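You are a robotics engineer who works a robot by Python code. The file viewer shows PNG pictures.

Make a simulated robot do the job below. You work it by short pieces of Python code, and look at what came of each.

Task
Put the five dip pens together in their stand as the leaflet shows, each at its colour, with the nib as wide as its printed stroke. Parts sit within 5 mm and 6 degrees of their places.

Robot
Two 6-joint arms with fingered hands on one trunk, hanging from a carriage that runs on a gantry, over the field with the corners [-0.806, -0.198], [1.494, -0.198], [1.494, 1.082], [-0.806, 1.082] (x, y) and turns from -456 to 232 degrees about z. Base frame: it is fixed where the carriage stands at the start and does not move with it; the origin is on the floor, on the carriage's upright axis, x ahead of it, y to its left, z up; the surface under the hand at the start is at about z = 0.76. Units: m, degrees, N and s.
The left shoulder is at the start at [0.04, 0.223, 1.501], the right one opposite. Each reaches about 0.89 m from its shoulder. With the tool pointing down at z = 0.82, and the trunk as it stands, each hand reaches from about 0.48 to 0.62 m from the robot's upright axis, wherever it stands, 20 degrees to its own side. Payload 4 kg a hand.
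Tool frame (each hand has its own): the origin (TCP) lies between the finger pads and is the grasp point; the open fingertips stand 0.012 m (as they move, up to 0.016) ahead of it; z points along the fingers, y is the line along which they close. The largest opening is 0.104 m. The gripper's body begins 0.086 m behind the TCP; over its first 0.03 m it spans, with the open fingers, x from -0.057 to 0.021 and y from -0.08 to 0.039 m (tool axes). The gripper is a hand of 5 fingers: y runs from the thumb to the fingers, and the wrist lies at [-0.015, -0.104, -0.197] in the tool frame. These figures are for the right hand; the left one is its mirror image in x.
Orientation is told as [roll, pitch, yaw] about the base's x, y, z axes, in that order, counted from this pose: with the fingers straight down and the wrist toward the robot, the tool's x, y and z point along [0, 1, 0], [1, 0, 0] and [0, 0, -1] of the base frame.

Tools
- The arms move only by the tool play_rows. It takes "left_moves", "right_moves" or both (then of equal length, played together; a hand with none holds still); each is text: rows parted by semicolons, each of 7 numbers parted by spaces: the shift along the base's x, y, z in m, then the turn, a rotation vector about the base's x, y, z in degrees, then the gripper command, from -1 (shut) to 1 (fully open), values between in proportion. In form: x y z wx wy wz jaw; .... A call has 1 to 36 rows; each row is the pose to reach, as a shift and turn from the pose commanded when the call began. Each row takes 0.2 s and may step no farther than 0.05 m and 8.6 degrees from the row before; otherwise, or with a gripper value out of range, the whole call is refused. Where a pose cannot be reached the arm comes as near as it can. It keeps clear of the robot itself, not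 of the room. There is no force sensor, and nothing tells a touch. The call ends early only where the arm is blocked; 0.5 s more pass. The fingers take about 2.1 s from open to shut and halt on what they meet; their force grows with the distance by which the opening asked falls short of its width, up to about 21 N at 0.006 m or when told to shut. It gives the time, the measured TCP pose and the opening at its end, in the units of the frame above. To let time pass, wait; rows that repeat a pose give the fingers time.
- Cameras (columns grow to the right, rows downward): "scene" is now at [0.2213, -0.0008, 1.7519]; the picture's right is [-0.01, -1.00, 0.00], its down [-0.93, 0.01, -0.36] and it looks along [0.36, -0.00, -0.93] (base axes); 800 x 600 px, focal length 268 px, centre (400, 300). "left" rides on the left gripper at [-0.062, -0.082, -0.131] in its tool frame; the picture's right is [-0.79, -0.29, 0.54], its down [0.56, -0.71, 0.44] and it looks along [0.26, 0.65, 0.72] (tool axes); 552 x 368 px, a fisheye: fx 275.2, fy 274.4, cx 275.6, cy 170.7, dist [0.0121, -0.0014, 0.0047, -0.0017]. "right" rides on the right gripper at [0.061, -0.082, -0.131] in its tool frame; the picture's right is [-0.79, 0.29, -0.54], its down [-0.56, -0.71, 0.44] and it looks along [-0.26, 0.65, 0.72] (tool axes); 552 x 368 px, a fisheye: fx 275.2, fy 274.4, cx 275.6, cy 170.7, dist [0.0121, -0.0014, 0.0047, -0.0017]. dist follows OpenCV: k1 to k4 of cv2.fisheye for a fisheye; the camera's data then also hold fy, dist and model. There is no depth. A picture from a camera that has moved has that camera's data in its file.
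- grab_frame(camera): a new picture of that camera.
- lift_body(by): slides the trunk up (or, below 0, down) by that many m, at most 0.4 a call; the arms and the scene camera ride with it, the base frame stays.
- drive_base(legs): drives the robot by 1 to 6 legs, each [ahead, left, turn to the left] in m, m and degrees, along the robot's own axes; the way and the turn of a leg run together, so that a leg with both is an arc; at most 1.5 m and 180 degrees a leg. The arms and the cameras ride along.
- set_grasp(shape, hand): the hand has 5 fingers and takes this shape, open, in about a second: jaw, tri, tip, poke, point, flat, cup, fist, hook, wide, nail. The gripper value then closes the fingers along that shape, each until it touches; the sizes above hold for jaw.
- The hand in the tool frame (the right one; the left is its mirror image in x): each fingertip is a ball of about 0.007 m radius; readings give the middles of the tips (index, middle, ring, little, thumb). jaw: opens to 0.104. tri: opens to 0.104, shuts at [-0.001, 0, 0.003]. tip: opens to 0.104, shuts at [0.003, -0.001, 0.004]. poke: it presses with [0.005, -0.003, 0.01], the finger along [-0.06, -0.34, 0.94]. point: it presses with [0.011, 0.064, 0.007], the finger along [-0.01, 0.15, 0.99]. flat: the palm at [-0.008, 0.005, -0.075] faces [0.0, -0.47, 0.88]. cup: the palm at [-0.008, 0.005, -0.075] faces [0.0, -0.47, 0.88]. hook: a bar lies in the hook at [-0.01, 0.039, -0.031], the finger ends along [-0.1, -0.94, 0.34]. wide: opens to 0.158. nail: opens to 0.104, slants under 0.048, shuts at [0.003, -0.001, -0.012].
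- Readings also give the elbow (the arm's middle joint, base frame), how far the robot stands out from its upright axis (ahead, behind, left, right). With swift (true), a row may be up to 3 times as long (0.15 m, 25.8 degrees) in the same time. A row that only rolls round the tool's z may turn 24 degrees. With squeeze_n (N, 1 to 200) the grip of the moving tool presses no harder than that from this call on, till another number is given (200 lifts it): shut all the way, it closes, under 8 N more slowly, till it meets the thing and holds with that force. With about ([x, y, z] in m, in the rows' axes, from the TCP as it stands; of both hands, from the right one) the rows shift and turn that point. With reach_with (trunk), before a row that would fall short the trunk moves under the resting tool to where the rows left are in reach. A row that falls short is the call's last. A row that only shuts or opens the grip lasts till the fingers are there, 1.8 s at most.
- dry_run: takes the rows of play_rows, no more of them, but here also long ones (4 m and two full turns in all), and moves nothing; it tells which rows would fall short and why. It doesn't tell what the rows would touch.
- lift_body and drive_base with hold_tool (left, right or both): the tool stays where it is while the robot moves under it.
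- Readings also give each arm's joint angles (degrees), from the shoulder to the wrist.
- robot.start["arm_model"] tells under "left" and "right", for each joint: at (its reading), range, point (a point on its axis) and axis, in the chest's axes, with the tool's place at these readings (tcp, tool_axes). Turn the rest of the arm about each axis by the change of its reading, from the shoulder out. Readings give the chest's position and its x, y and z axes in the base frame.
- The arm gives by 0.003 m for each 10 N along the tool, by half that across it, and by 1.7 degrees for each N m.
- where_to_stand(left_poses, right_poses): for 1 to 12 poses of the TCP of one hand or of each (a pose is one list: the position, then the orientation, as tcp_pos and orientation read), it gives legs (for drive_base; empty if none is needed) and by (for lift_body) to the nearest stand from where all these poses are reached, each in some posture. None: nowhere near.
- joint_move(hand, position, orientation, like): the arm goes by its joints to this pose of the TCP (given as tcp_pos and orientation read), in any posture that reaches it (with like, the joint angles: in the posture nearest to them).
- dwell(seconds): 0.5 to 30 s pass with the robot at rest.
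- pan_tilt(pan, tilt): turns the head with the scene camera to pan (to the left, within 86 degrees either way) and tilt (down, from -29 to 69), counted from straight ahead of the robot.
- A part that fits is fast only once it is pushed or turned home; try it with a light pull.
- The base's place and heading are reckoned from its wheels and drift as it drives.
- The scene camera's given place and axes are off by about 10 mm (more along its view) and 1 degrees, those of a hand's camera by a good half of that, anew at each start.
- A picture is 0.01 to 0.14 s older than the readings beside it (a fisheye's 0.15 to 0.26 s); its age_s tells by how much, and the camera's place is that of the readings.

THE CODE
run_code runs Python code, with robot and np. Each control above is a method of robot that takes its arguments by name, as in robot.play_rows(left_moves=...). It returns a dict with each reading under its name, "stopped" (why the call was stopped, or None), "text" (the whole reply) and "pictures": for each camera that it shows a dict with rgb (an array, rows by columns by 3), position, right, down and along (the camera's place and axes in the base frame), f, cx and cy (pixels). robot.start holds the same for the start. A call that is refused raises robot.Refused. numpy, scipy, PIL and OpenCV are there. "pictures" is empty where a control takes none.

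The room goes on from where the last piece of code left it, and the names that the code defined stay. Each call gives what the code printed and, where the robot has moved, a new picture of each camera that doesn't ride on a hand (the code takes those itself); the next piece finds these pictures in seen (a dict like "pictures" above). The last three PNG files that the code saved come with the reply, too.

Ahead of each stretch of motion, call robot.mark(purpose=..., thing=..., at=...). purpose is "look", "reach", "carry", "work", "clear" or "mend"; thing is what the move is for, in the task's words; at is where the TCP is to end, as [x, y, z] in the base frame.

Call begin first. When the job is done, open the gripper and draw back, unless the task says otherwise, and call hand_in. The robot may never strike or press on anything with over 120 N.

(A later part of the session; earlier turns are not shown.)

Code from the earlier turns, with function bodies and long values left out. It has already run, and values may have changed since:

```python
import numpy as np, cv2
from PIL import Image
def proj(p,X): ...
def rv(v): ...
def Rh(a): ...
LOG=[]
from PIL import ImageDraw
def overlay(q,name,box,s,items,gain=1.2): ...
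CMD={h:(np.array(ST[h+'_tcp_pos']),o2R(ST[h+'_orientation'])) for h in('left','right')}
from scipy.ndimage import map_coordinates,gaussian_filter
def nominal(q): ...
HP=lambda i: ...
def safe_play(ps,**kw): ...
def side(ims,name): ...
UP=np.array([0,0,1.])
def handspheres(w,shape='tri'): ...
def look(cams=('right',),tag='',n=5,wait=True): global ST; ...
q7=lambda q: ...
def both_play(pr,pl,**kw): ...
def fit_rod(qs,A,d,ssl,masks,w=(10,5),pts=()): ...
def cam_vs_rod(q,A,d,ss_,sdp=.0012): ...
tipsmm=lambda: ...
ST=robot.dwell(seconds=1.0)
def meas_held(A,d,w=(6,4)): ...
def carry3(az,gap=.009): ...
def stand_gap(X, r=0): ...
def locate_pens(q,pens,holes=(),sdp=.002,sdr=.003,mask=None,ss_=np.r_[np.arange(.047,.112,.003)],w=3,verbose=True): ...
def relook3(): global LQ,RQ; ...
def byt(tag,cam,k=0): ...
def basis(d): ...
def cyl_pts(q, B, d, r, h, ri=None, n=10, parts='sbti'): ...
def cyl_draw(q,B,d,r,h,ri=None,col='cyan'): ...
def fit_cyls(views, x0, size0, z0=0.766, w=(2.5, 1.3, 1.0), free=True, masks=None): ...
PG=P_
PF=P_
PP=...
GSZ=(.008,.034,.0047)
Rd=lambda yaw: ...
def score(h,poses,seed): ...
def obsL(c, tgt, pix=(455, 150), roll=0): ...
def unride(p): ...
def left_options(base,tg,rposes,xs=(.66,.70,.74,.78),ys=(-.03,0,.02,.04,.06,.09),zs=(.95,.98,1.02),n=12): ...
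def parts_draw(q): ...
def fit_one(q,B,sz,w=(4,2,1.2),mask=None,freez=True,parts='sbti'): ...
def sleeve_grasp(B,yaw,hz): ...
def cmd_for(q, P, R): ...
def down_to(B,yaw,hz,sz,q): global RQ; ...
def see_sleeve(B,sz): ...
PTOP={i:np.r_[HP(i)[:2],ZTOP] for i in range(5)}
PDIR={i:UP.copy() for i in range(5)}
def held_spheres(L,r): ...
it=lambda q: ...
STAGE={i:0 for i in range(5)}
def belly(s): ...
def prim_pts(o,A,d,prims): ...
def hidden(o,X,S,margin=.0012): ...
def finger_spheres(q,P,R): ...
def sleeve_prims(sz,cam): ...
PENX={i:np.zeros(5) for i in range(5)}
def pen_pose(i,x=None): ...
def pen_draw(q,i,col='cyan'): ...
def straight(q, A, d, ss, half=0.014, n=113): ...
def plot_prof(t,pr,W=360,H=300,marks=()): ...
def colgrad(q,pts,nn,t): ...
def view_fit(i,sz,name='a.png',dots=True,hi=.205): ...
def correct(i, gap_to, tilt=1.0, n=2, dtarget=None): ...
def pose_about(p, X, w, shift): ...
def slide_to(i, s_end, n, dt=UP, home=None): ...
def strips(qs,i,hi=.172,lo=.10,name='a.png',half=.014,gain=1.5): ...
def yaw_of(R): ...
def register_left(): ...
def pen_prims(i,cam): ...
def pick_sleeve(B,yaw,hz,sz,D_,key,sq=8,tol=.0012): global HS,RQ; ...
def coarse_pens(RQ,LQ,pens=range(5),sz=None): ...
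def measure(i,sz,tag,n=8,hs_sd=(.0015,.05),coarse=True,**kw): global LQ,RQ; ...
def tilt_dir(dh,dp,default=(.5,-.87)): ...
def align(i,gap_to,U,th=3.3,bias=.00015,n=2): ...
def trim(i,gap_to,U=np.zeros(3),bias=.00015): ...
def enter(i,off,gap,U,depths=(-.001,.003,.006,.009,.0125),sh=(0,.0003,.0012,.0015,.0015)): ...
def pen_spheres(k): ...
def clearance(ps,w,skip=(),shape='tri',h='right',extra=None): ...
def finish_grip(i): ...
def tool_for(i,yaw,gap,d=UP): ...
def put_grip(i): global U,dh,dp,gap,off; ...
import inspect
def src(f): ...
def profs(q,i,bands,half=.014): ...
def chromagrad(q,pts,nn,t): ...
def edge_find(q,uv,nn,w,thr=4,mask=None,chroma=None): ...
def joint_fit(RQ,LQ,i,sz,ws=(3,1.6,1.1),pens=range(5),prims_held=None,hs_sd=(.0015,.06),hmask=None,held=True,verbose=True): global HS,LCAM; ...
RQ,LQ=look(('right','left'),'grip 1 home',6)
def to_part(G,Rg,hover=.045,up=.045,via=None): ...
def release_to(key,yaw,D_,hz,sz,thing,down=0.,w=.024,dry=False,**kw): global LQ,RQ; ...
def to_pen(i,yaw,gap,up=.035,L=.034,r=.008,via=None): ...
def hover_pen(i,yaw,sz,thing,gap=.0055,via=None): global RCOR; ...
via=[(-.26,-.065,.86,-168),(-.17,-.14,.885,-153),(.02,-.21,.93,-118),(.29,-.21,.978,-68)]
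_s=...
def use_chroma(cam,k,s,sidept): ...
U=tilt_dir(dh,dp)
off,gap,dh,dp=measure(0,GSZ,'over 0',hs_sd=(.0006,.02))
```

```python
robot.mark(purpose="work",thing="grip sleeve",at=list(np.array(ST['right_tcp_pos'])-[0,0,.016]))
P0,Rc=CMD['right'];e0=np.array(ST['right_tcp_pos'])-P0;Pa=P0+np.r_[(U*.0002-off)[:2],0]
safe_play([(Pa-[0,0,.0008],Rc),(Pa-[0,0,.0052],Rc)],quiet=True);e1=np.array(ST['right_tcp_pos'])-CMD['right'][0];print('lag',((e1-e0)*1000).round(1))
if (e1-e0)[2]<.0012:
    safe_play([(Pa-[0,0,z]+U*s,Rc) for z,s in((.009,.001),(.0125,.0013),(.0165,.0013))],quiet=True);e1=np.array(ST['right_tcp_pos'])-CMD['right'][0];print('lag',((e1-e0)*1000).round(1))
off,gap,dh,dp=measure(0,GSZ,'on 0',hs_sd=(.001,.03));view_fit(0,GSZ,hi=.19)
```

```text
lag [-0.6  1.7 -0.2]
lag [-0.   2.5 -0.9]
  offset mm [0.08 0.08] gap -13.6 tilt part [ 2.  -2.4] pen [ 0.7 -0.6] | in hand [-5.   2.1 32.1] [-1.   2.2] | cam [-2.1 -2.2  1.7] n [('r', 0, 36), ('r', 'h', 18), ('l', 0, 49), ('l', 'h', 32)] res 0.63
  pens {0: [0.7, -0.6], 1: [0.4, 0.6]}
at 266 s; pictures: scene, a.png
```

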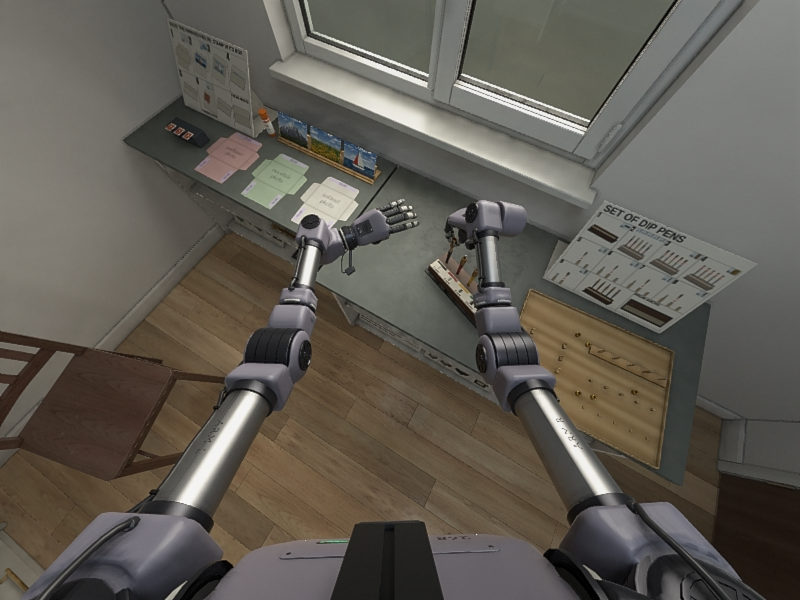

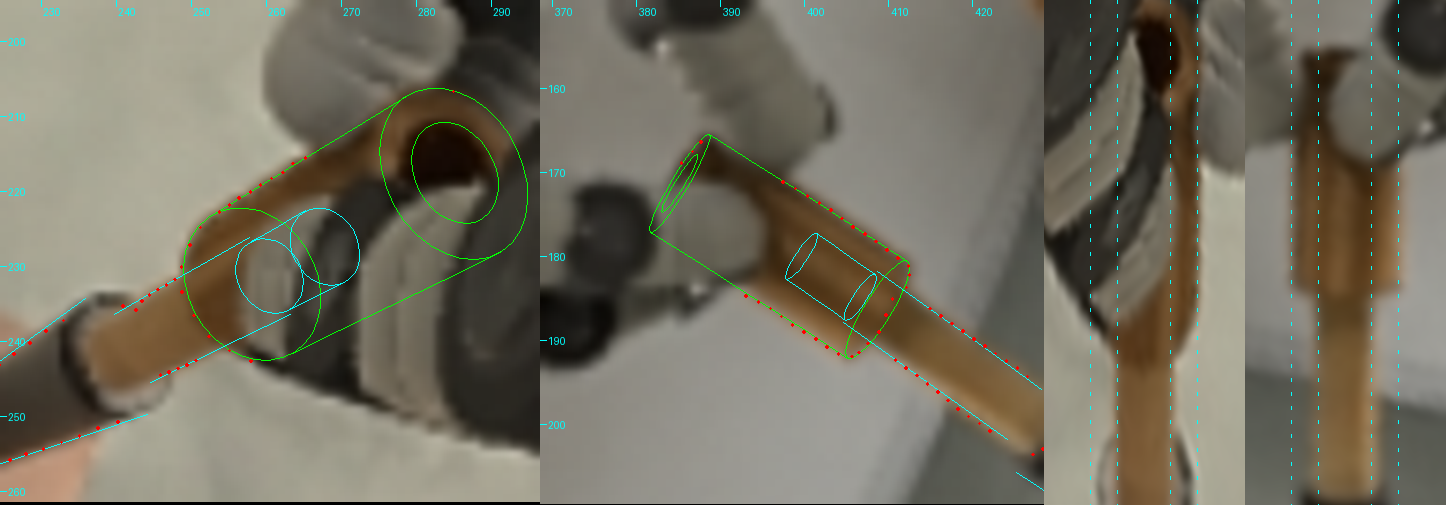

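```python
robot.mark(purpose="work",thing="grip sleeve",at=list(HP(0)+[0,0,.076+.032]))
ps=slide_to(0,.1172,(.12,.35,.65,.9,1));print('neighbours',clearance(ps,.009,skip=(0,)),clearance(ps[-1:],.022,skip=(0,)));assert clearance(ps[-1:],.022,skip=(0,))[0]>2
safe_play(ps);STAGE[0]=1;PENX[0]=np.zeros(5);PTOP[0]=HP(0)+[0,0,.121];PDIR[0]=UP.copy()
RQ,LQ=look(('right','left'),'grip 0 home',6);nominal(RQ);register_left()
strips([RQ,LQ],0,hi=.175,lo=.10,name='a.png')
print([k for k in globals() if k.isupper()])
print([(i,l['cam'],l.get('tag')) for i,l in enumerate(LOG)])
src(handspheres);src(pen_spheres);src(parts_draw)
```

```text
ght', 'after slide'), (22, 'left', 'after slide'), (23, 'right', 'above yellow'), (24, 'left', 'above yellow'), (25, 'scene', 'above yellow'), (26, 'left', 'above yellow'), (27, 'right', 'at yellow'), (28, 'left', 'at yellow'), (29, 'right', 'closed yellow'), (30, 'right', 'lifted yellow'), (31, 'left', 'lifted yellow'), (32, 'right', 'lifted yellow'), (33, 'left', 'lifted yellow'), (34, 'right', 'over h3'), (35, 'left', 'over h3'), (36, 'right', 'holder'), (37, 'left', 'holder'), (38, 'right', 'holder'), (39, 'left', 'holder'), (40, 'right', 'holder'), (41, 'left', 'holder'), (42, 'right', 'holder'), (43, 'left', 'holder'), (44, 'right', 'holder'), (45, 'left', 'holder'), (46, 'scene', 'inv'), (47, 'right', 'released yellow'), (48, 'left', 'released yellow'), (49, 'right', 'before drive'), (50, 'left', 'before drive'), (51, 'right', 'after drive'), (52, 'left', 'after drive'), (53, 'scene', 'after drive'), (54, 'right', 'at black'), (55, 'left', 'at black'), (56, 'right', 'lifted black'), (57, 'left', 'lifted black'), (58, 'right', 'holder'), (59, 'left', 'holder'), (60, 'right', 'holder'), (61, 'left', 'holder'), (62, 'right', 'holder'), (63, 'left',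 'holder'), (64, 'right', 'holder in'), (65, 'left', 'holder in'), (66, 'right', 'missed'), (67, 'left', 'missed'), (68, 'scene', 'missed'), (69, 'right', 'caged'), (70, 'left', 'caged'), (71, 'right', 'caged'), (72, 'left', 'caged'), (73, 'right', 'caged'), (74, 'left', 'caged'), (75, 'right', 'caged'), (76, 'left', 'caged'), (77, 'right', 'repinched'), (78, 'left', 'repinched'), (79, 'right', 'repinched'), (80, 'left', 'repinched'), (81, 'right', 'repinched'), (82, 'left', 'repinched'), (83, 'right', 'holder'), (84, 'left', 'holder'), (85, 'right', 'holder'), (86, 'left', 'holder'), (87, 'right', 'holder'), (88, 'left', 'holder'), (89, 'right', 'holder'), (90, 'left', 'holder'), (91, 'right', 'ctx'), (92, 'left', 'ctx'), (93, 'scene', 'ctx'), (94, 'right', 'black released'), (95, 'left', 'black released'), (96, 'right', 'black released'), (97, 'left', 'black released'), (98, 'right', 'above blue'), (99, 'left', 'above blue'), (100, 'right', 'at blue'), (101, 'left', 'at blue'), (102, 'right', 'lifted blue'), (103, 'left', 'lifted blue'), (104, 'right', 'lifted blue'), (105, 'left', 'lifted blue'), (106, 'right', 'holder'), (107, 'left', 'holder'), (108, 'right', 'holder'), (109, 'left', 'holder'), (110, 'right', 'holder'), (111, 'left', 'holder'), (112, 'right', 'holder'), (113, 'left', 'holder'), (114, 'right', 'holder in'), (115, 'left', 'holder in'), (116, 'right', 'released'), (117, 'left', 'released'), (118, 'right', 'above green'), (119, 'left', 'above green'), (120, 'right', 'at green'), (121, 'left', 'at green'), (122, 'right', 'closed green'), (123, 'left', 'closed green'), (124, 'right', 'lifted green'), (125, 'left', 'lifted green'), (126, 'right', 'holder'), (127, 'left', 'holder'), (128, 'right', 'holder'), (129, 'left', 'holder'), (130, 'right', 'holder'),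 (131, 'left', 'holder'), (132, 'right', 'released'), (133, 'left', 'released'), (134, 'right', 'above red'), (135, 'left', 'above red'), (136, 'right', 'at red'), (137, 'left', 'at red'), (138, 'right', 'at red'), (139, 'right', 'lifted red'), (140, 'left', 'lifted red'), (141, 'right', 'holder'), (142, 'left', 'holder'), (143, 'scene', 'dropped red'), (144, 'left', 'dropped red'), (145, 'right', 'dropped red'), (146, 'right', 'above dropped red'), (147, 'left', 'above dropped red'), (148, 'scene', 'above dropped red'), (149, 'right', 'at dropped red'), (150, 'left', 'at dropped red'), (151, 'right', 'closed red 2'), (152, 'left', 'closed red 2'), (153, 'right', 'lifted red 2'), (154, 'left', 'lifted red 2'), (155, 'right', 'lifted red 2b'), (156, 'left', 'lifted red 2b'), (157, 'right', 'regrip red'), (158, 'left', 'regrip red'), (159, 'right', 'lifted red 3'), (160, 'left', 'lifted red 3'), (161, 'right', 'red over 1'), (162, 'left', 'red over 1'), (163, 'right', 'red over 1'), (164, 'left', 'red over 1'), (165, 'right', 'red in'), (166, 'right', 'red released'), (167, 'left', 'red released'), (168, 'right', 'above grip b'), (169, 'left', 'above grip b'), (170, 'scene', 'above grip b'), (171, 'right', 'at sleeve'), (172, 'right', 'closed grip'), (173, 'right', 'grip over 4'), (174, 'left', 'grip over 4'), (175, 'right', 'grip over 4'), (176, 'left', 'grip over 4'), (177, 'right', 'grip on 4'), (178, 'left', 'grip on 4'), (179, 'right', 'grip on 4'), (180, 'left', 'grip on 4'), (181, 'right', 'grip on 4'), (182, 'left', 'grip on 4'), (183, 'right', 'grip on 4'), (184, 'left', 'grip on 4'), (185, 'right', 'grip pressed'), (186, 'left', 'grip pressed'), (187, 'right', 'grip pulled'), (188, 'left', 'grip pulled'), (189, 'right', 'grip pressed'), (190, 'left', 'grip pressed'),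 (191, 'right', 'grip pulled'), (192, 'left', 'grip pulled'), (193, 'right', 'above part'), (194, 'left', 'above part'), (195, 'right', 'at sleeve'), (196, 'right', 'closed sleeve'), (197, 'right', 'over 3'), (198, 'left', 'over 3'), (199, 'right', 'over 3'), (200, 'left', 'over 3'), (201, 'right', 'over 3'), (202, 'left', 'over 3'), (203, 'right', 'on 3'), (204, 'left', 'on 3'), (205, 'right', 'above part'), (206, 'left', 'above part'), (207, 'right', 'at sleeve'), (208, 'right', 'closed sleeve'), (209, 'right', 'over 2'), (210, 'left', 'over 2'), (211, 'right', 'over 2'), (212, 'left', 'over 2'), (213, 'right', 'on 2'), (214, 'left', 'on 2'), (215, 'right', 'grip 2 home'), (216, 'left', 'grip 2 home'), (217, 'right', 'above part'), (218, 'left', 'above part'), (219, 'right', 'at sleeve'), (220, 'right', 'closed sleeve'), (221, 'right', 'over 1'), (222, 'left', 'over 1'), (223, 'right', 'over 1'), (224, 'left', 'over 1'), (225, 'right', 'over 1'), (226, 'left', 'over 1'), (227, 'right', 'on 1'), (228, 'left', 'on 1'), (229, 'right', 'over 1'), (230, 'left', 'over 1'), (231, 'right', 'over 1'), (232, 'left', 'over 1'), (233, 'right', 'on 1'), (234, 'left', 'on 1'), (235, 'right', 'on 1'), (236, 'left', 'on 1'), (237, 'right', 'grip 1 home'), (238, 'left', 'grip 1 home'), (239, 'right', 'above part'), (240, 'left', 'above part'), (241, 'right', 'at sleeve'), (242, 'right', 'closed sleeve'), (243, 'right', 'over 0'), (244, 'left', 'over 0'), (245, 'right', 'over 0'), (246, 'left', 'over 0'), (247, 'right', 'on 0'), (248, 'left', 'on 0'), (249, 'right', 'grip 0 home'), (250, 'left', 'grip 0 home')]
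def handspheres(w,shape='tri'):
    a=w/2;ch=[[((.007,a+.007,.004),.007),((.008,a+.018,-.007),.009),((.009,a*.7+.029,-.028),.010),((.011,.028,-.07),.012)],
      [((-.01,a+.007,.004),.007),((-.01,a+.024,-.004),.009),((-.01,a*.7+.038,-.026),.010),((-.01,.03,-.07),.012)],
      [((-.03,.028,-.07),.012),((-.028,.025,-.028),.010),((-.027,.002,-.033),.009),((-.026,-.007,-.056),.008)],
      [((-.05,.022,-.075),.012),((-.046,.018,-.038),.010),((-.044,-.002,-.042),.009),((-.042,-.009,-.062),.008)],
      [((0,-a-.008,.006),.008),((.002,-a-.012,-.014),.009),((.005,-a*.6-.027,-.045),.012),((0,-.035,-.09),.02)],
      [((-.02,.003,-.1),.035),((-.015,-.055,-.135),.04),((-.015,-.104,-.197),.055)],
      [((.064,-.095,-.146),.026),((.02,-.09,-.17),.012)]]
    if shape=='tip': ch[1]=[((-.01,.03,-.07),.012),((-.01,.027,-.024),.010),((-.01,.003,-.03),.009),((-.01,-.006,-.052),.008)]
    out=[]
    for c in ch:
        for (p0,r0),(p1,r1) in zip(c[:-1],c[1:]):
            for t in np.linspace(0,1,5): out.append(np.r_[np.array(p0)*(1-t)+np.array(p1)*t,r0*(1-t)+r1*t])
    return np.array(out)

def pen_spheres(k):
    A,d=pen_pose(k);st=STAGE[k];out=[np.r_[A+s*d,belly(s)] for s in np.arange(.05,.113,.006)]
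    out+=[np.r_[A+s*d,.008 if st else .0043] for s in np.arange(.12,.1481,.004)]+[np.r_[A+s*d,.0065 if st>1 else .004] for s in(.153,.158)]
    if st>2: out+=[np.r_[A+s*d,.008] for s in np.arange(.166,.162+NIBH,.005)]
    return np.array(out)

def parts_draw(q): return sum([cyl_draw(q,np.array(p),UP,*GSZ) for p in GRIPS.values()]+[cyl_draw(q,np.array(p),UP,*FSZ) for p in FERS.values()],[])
at 268 s; pictures: scene, a.png
```

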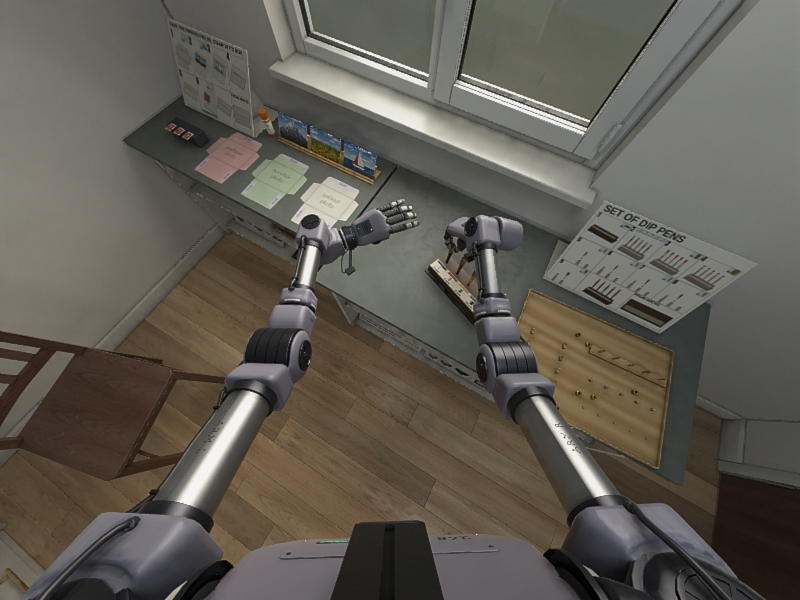

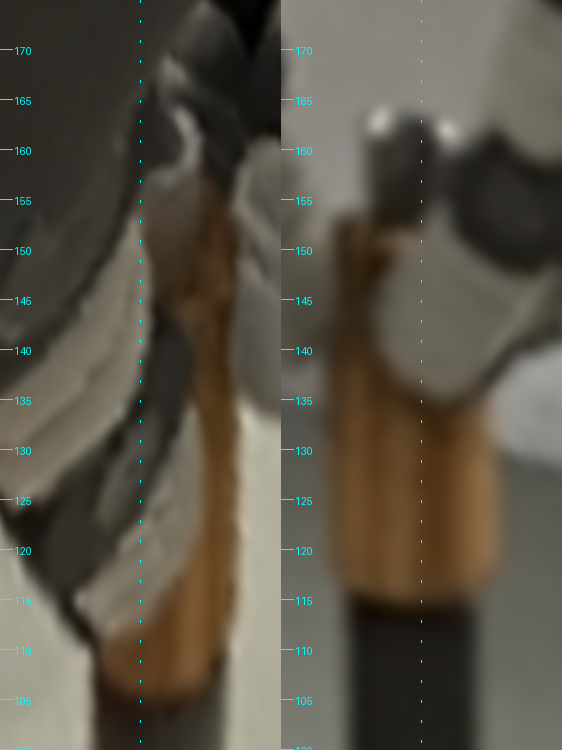

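```python
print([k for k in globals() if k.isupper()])
side([overlay(LOG[217],None,(0,0,552,368),1.7,parts_draw(LOG[217]),1.3),overlay(LOG[205],None,(0,0,552,368),1.7,parts_draw(LOG[205]),1.3)],'a.png')
side([overlay(LOG[193],None,(0,0,552,368),1.7,parts_draw(LOG[193]),1.3),overlay(LOG[168],None,(0,0,552,368),1.7,parts_draw(LOG[168]),1.3)],'b.png')
import os;print(os.listdir('.'))
```

```text
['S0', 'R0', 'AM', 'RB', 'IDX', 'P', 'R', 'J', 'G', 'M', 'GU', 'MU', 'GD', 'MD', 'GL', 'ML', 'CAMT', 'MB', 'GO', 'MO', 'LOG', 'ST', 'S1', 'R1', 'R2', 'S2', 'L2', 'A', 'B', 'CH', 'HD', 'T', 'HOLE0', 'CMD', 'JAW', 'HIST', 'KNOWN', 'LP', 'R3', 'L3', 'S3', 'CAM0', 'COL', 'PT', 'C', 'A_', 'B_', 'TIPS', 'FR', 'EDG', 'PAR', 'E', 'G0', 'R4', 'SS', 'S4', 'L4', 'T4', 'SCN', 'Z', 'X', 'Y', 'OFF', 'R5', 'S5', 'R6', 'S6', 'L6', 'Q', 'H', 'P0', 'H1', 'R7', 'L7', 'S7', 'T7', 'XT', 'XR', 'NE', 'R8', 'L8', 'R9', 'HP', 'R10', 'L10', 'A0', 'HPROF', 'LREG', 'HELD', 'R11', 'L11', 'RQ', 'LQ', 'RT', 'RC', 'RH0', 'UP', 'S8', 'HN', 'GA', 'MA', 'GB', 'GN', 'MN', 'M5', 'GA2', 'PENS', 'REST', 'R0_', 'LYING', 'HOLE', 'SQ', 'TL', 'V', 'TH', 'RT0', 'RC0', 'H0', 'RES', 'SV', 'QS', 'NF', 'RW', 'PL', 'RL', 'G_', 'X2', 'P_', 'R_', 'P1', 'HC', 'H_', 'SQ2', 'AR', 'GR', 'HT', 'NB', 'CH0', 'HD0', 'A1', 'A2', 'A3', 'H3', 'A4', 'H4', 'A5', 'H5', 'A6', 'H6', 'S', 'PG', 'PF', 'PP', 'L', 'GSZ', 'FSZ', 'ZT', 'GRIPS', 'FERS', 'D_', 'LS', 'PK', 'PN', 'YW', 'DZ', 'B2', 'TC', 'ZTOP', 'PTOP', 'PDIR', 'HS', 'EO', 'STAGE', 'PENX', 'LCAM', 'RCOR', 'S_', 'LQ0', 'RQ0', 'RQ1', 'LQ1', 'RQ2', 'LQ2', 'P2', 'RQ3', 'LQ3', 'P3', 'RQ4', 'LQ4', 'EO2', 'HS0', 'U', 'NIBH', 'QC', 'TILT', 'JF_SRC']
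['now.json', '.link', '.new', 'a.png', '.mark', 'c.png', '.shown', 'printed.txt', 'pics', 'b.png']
at 268 s; pictures: a.png, b.png
```

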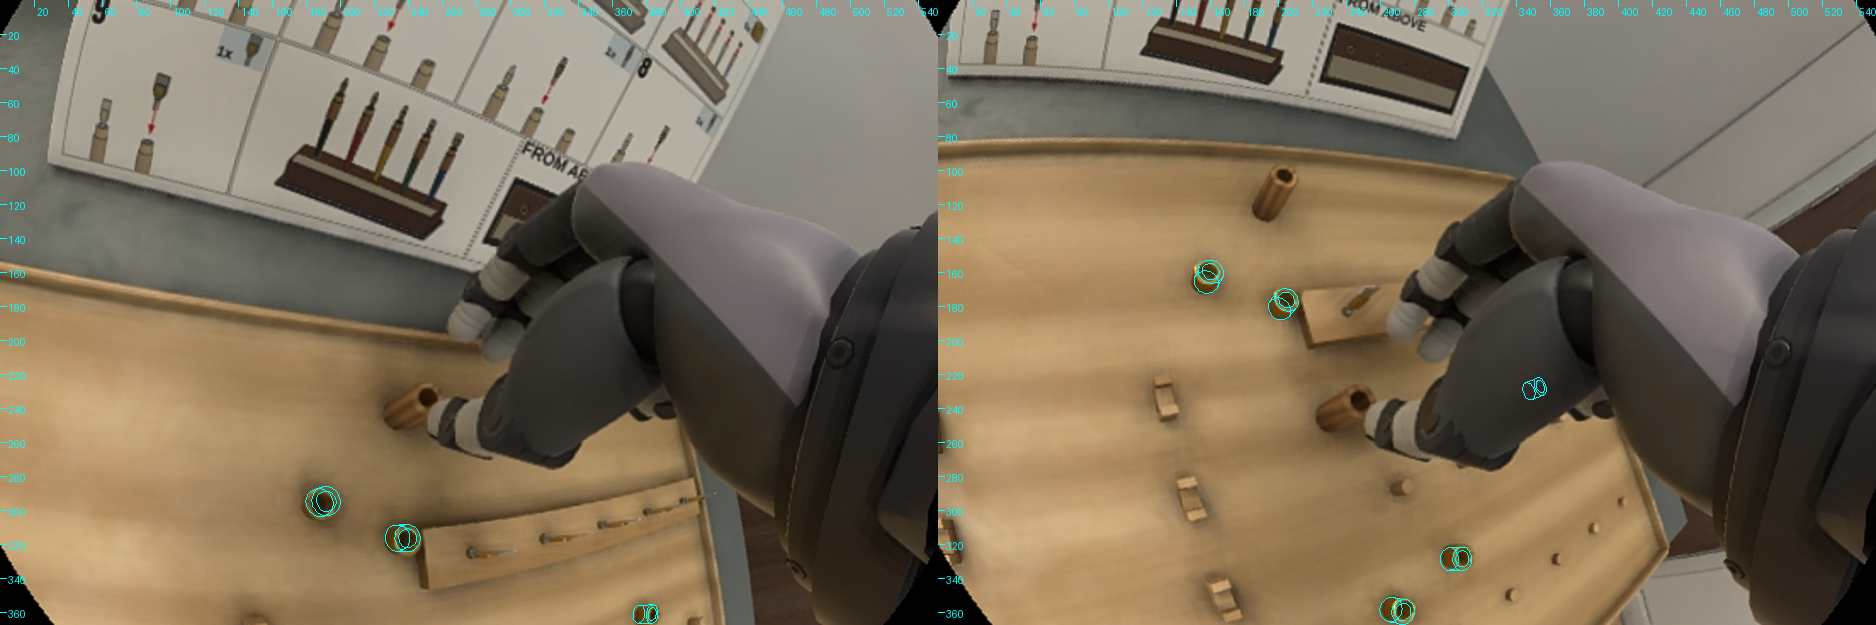

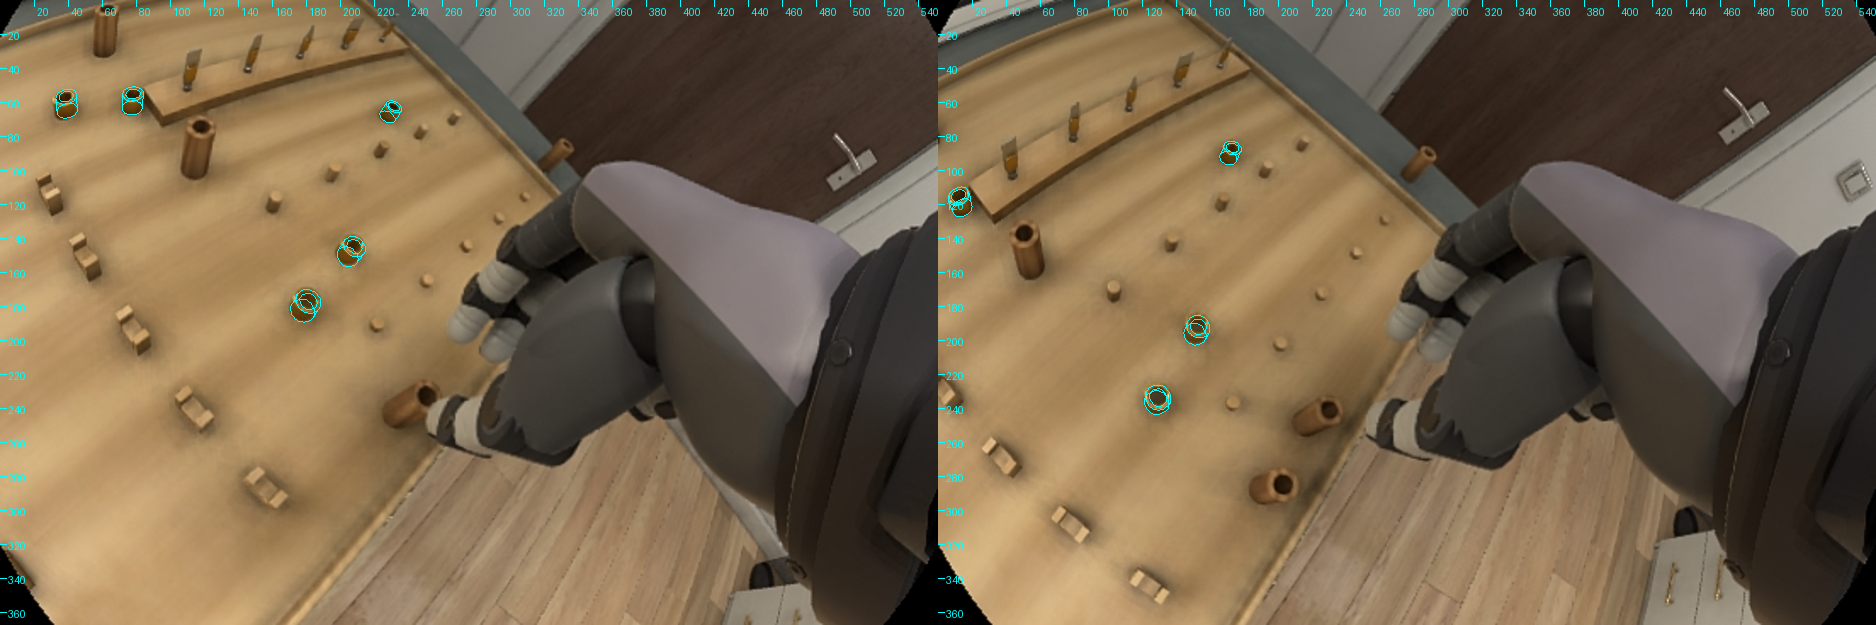

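```python
side([overlay(LOG[217],None,(20,0,300,160),5,[],1.5)],'a.png')
side([overlay(LOG[217],None,(270,0,470,130),6,[],1.6)],'b.png')
side([overlay(LOG[219],None,(110,270,290,368),7,[],1.3)],'c.png')
print(PG,PP,PF)
```

```text
{'xy': array([ 0.0056,  0.0303, -0.041 ,  0.0271]), 'sz': array([0.0081, 0.0339, 0.0047]), 'off': array([-0.7923,  0.8638,  1.1842, -0.3268])} {'xy': array([ 0.0073, -0.0416, -0.0375, -0.0535]), 'sz': array([0.0066, 0.0114, 0.0046]), 'off': array([ 0.0886, -0.0295, -0.0281,  0.405 , -0.0874,  0.4614])} {'xy': array([ 0.0073, -0.0416, -0.0375, -0.0535]), 'sz': array([0.0066, 0.0114, 0.0046]), 'off': array([ 0.0886, -0.0295, -0.0281,  0.405 , -0.0874,  0.4614])}
at 268 s; pictures: a.png, b.png, c.png
```

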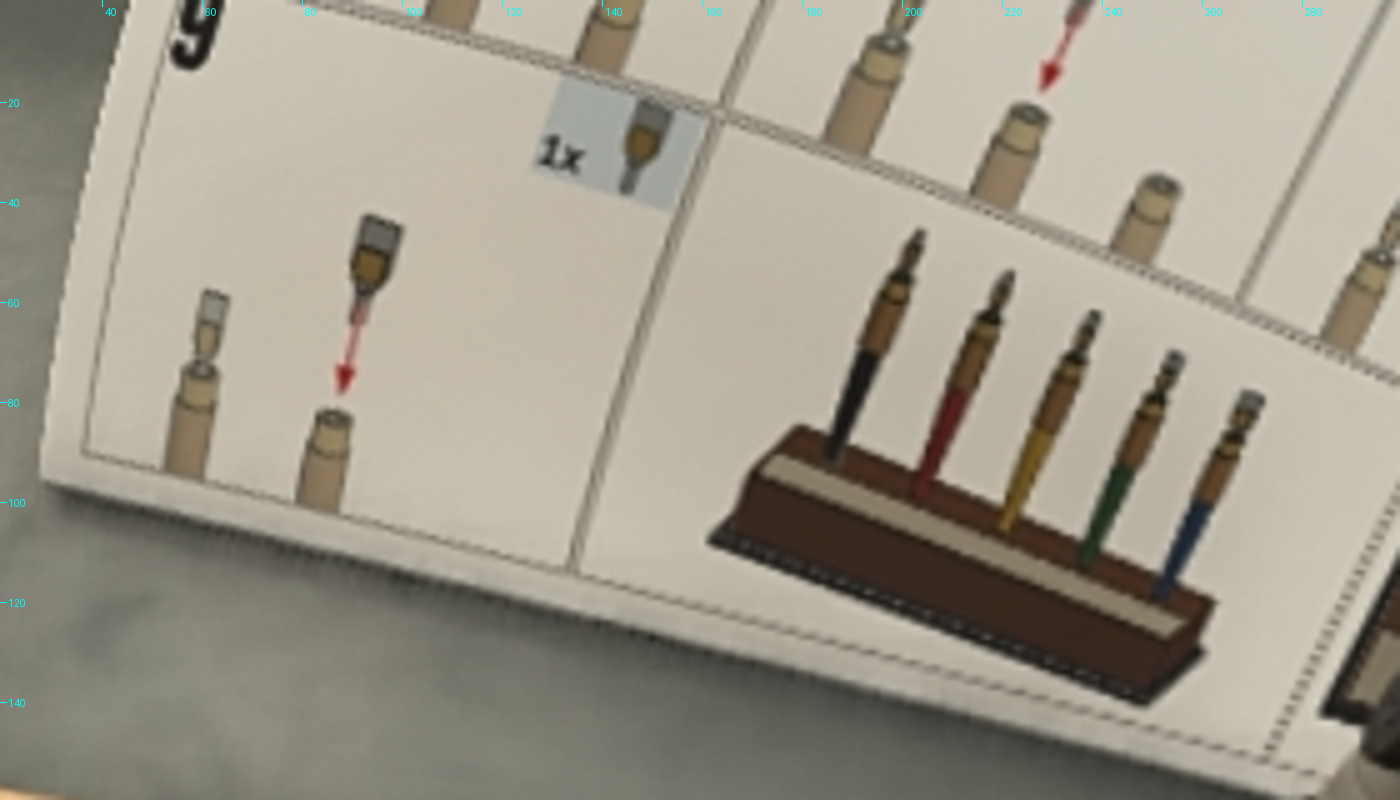

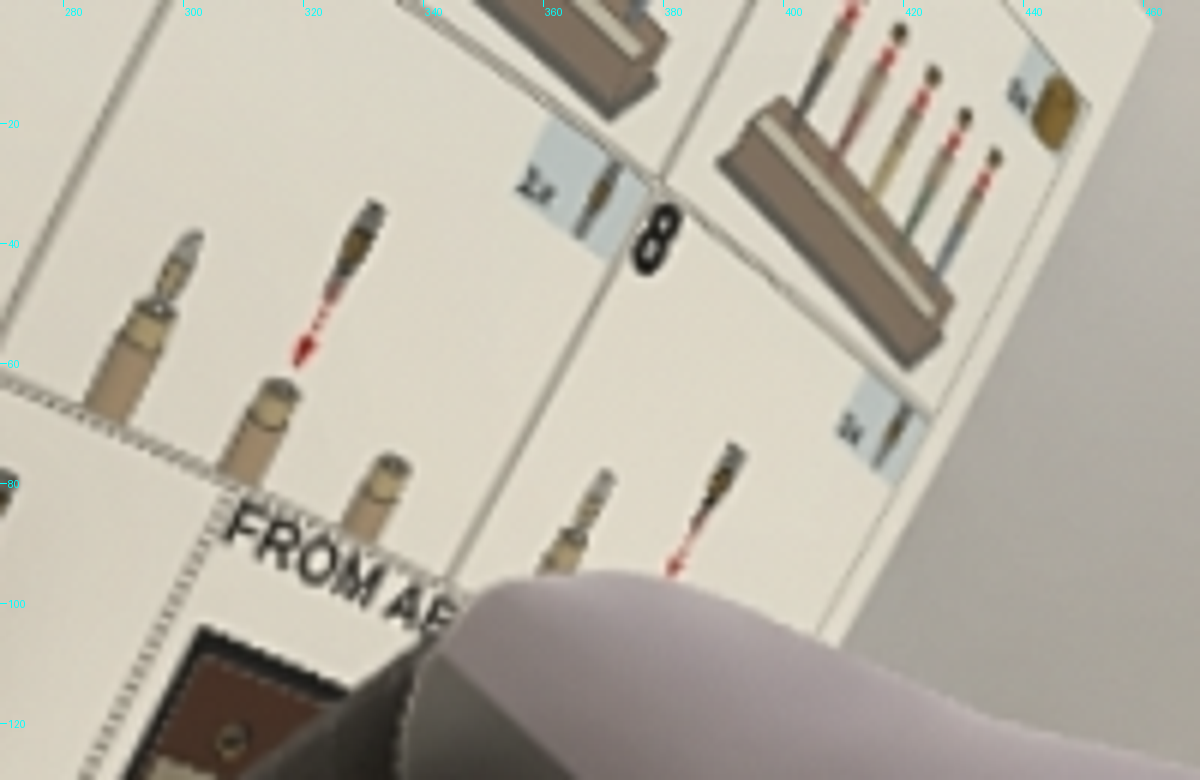

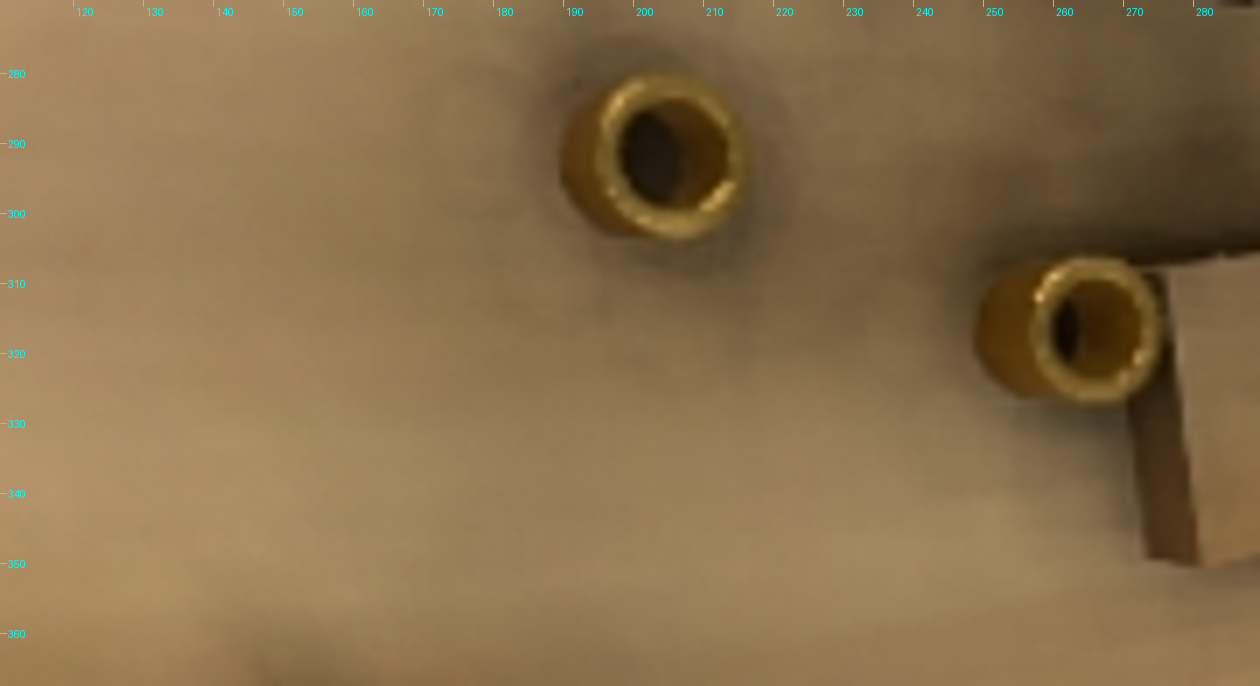

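```python
def ortho(q,box,z,s=.0004,gain=1.3,grid=.02):
    x0,x1,y0,y1=box;xs=np.arange(x1,x0,-s);ys=np.arange(y0,y1,s);X,Y=np.meshgrid(xs,ys);Pn=np.c_[X.ravel(),Y.ravel(),np.full(X.size,z)];uv=proj(q,Pn)
    im=np.stack([map_coordinates(q['rgb'][...,c].astype(float),[uv[:,1],uv[:,0]],order=1,cval=0) for c in range(3)],-1).reshape(*X.shape,3);a=Image.fromarray(np.clip(im*gain,0,255).astype(np.uint8));D_=ImageDraw.Draw(a)
    for x in np.arange(np.ceil(x0/grid)*grid,x1,grid):
        D_.text(((x1-x)/s+2,0),'%d'%round(x*1000),fill='blue')
        for y in np.arange(np.ceil(y0/grid)*grid,y1,grid): u,v=(x1-x)/s,(y-y0)/s;D_.line([u-2,v,u+2,v],fill='blue');D_.line([u,v-2,u,v+2],fill='blue')
    for y in np.arange(np.ceil(y0/grid)*grid,y1,grid): D_.text((0,(y-y0)/s),'%d'%round(y*1000),fill='blue')
    return a
for k in(205,193,168,217): nominal(LOG[k])
side([ortho(LOG[205],(-.25,.14,-.28,.06),.766,s=.00045),ortho(LOG[193],(-.25,.14,-.28,.06),.766,s=.00045)],'a.png')
side([ortho(LOG[168],(-.25,.14,-.28,.06),.766,s=.00045),ortho(LOG[217],(-.25,.14,-.28,.06),.777,s=.00045)],'b.png')
```

```text
at 268 s; pictures: a.png, b.png
```

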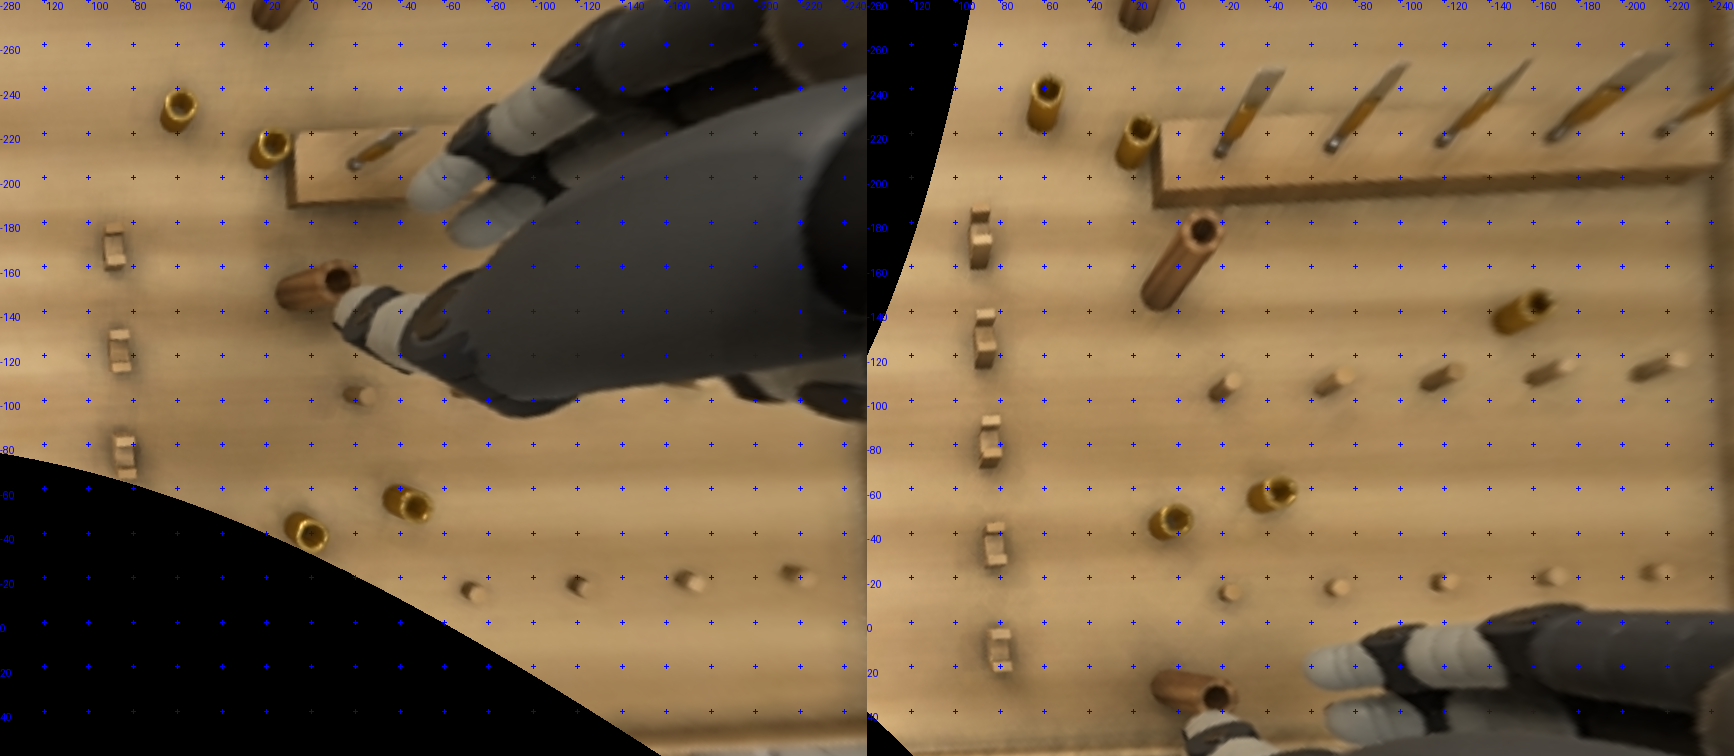

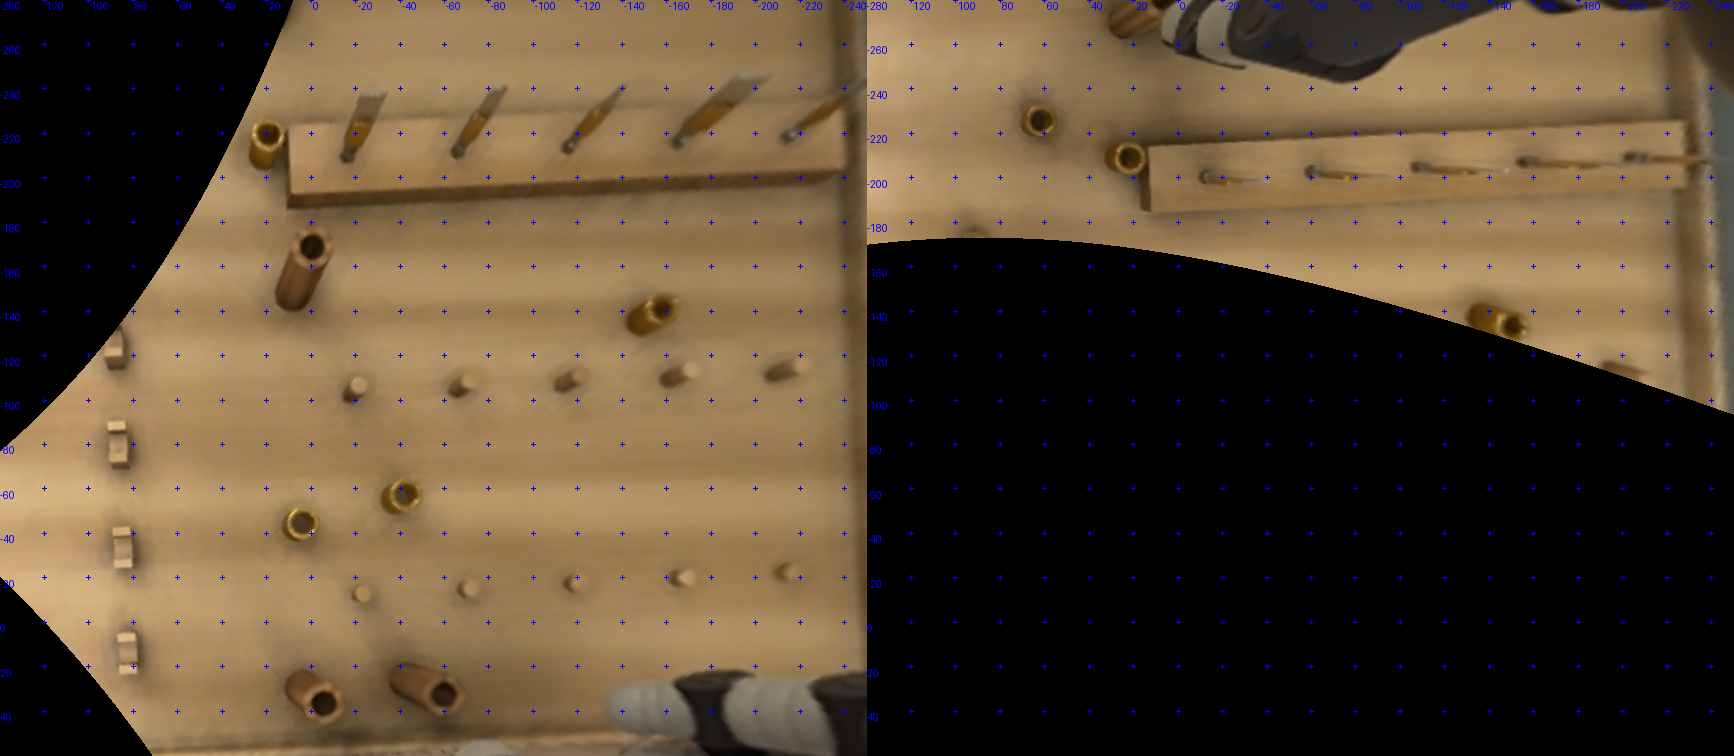

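```python
bases=np.array([(x,y,z,h) for x in np.arange(.14,.45,.03) for y in np.arange(.38,.56,.03) for z in (1.27,1.30,1.33,1.36,1.39,1.42) for h in np.arange(-85,-24,5.)])
NIBX=[np.array([-.0128-.048*k,-.2021-.0024*k,.777]) for k in range(5)]
def Rt(yaw,ty): return Rd(yaw)@rv([0,ty,0])
res={}
for ty in(0,-12,12):
    R1_=Rt(-87.1,ty);R2_=Rt(-112.4,ty)
    poses=[(NIBX[4]+[0,0,.02],R1_),(NIBX[4]+[0,0,.07],R1_),(NIBX[2]+[0,0,.02],R1_),(NIBX[0]+[0,0,.02],R1_),(NIBX[0]+[0,0,.07],R1_),(np.array([.15,-.19,.93]),Rt(-100,ty)),(HP(4)+[0,0,.19],R2_),(HP(4)+[0,0,.14],R2_),(HP(2)+[0,0,.19],R2_),(HP(0)+[0,0,.19],R2_),(HP(0)+[0,0,.14],R2_)]
    best=None
    for seed in([10,37,55,10,-44,50],[0,50,60,-40,-20,100],[0,50,60,60,20,0]):
        sc,QS=score('right',poses,seed)
        if best is None: best=(sc,QS)
        else: k=sc>best[0];best[0][k]=sc[k];best[1][:,k]=QS[:,k]
    sc,QS=best;o=np.argsort(-sc)[:6];print('tilt',ty);res[ty]=sc
    for k in o: print(bases[k].round(2),sc[k].round(2),QS[0,k].round(0),QS[3,k].round(0),QS[7,k].round(0),QS[-1,k].round(0))
```

```text
tilt 0
[  0.32   0.47   1.33 -55.  ] 0.51 [ -6.  60.  39.  95. -29. -31.] [-20.  52.  80.  28. -32.  42.] [ 19.  -6.  96. -36. -92.  50.] [ 56. -14.  26. -44. -73.  77.]
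[  0.35   0.47   1.27 -60.  ] 0.3 [ -5.  65.  47.  89. -35. -23.] [-19.  59.  87.  36. -38.  39.] [ 24.  -9. 100. -38. -97.  40.] [ 56. -17.  37. -44. -80.  68.]
[  0.35   0.47   1.3  -60.  ] 0.24 [  9.  59.  33.  87. -38. -36.] [-14.  53.  82.  35. -38.  32.] [ 22.  -9.  97. -37. -93.  43.] [ 56. -17.  33. -44. -76.  71.]
[  0.29   0.44   1.39 -50.  ] 0.22 [-17.  57.  40. 109. -20. -38.] [-25.  45.  76.  15. -25.  54.] [ 11.  -6.  94. -38. -86.  59.] [ 52. -12.  24. -46. -70.  85.]
[  0.32   0.47   1.27 -60.  ] 0.11 [-13.  66.  59.  82. -30.  -8.] [-15.  55.  89.  32. -43.  39.] [ 26. -13.  95. -41. -95.  42.] [ 64. -19.  22. -44. -76.  75.]
[  0.29   0.44   1.36 -50.  ] 0.06 [-30.  62.  54. 103. -13. -19.] [-31.  50.  82.  13. -27.  62.] [ 13.  -6.  98. -38. -91.  55.] [ 51. -13.  33. -45. -75.  80.]
tilt -12
[  0.38   0.47   1.27 -60.  ] 0.42 [ -9.  64.  52.  68. -29.  -9.] [-17.  56.  86.  23. -44.  39.] [  27.   -7.   94.  -44. -101.   34.] [ 62. -16.  25. -46. -84.  66.]
[  0.35   0.44   1.33 -55.  ] 0.3 [-26.  61.  56.  59. -15.  10.] [-27.  52.  84.  11. -38.  53.] [ 18.  -8.  96. -45. -98.  42.] [ 55. -15.  29. -47. -83.  71.]
[  0.35   0.44   1.36 -55.  ] 0.3 [-15.  56.  47.  67. -17.  -8.] [-22.  46.  78.   9. -35.  47.] [ 16.  -7.  93. -44. -94.  46.] [ 56. -14.  20. -48. -78.  76.]
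[  0.35   0.44   1.36 -50.  ] 0.24 [-26.  58.  47.  77. -12.  -8.] [-33.  51.  78.   5. -30.  64.] [ 12.  -1.  98. -39. -98.  49.] [ 49. -10.  35. -45. -84.  71.]
[  0.35   0.41   1.39 -50.  ] 0.23 [-17.  49.  19. -27.  20.  83.] [-33.  46.  76.  -2. -28.  66.] [  7.  -4.  98. -42. -94.  51.] [ 43. -12.  40. -48. -83.  72.]
[  0.41   0.47   1.27 -65.  ] 0.23 [ 23.  56.  29.  64. -37. -37.] [ -5.  49.  80.  25. -47.  23.] [ 27. -10.  93. -44. -98.  31.] [ 62. -19.  25. -47. -82.  64.]
tilt 12
[  0.26   0.44   1.36 -50.  ] 0.11 [-21.  62.  41. 133. -29. -47.] [-31.  51.  82.  27. -19.  57.] [ 10.  -8. 101. -35. -82.  62.] [ 46. -14.  40. -44. -68.  85.]
[  0.26   0.47   1.3  -55.  ] 0.06 [-20.  67.  54. 112. -28. -24.] [-22.  55.  88.  38. -30.  47.] [ 20. -11.  98. -36. -87.  54.] [ 58. -16.  28. -43. -67.  84.]
[  0.26   0.47   1.33 -55.  ] 0.04 [ -8.  61.  44. 108. -33. -31.] [-17.  50.  82.  39. -30.  39.] [ 18. -11.  95. -35. -83.  57.] [ 59. -16.  19. -45. -61.  89.]
[  0.32   0.47   1.27 -60.  ] 0.03 [  6.  63.  36. 101. -45. -36.] [-18.  60.  86.  51. -32.  34.] [ 21. -10. 104. -32. -91.  47.] [ 51. -19.  45. -42. -73.  72.]
[  0.23   0.41   1.42 -45.  ] -0.07 [-11.  44.   6. -23.  42.  90.] [-31.  41.  74.   9. -12.  68.] [  3.  -8.  97. -38. -75.  72.] [ 43. -12.  34. -47. -63.  95.]
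[  0.29   0.5    1.27 -60.  ] -0.08 [ 17.  59.  33.  89. -47. -33.] [ -6.  52.  82.  48. -41.  27.] [ 27. -11.  94. -33. -88.  50.] [ 68. -17.  14. -41. -62.  84.]
at 268 s; pictures: none, as the robot has not moved
```

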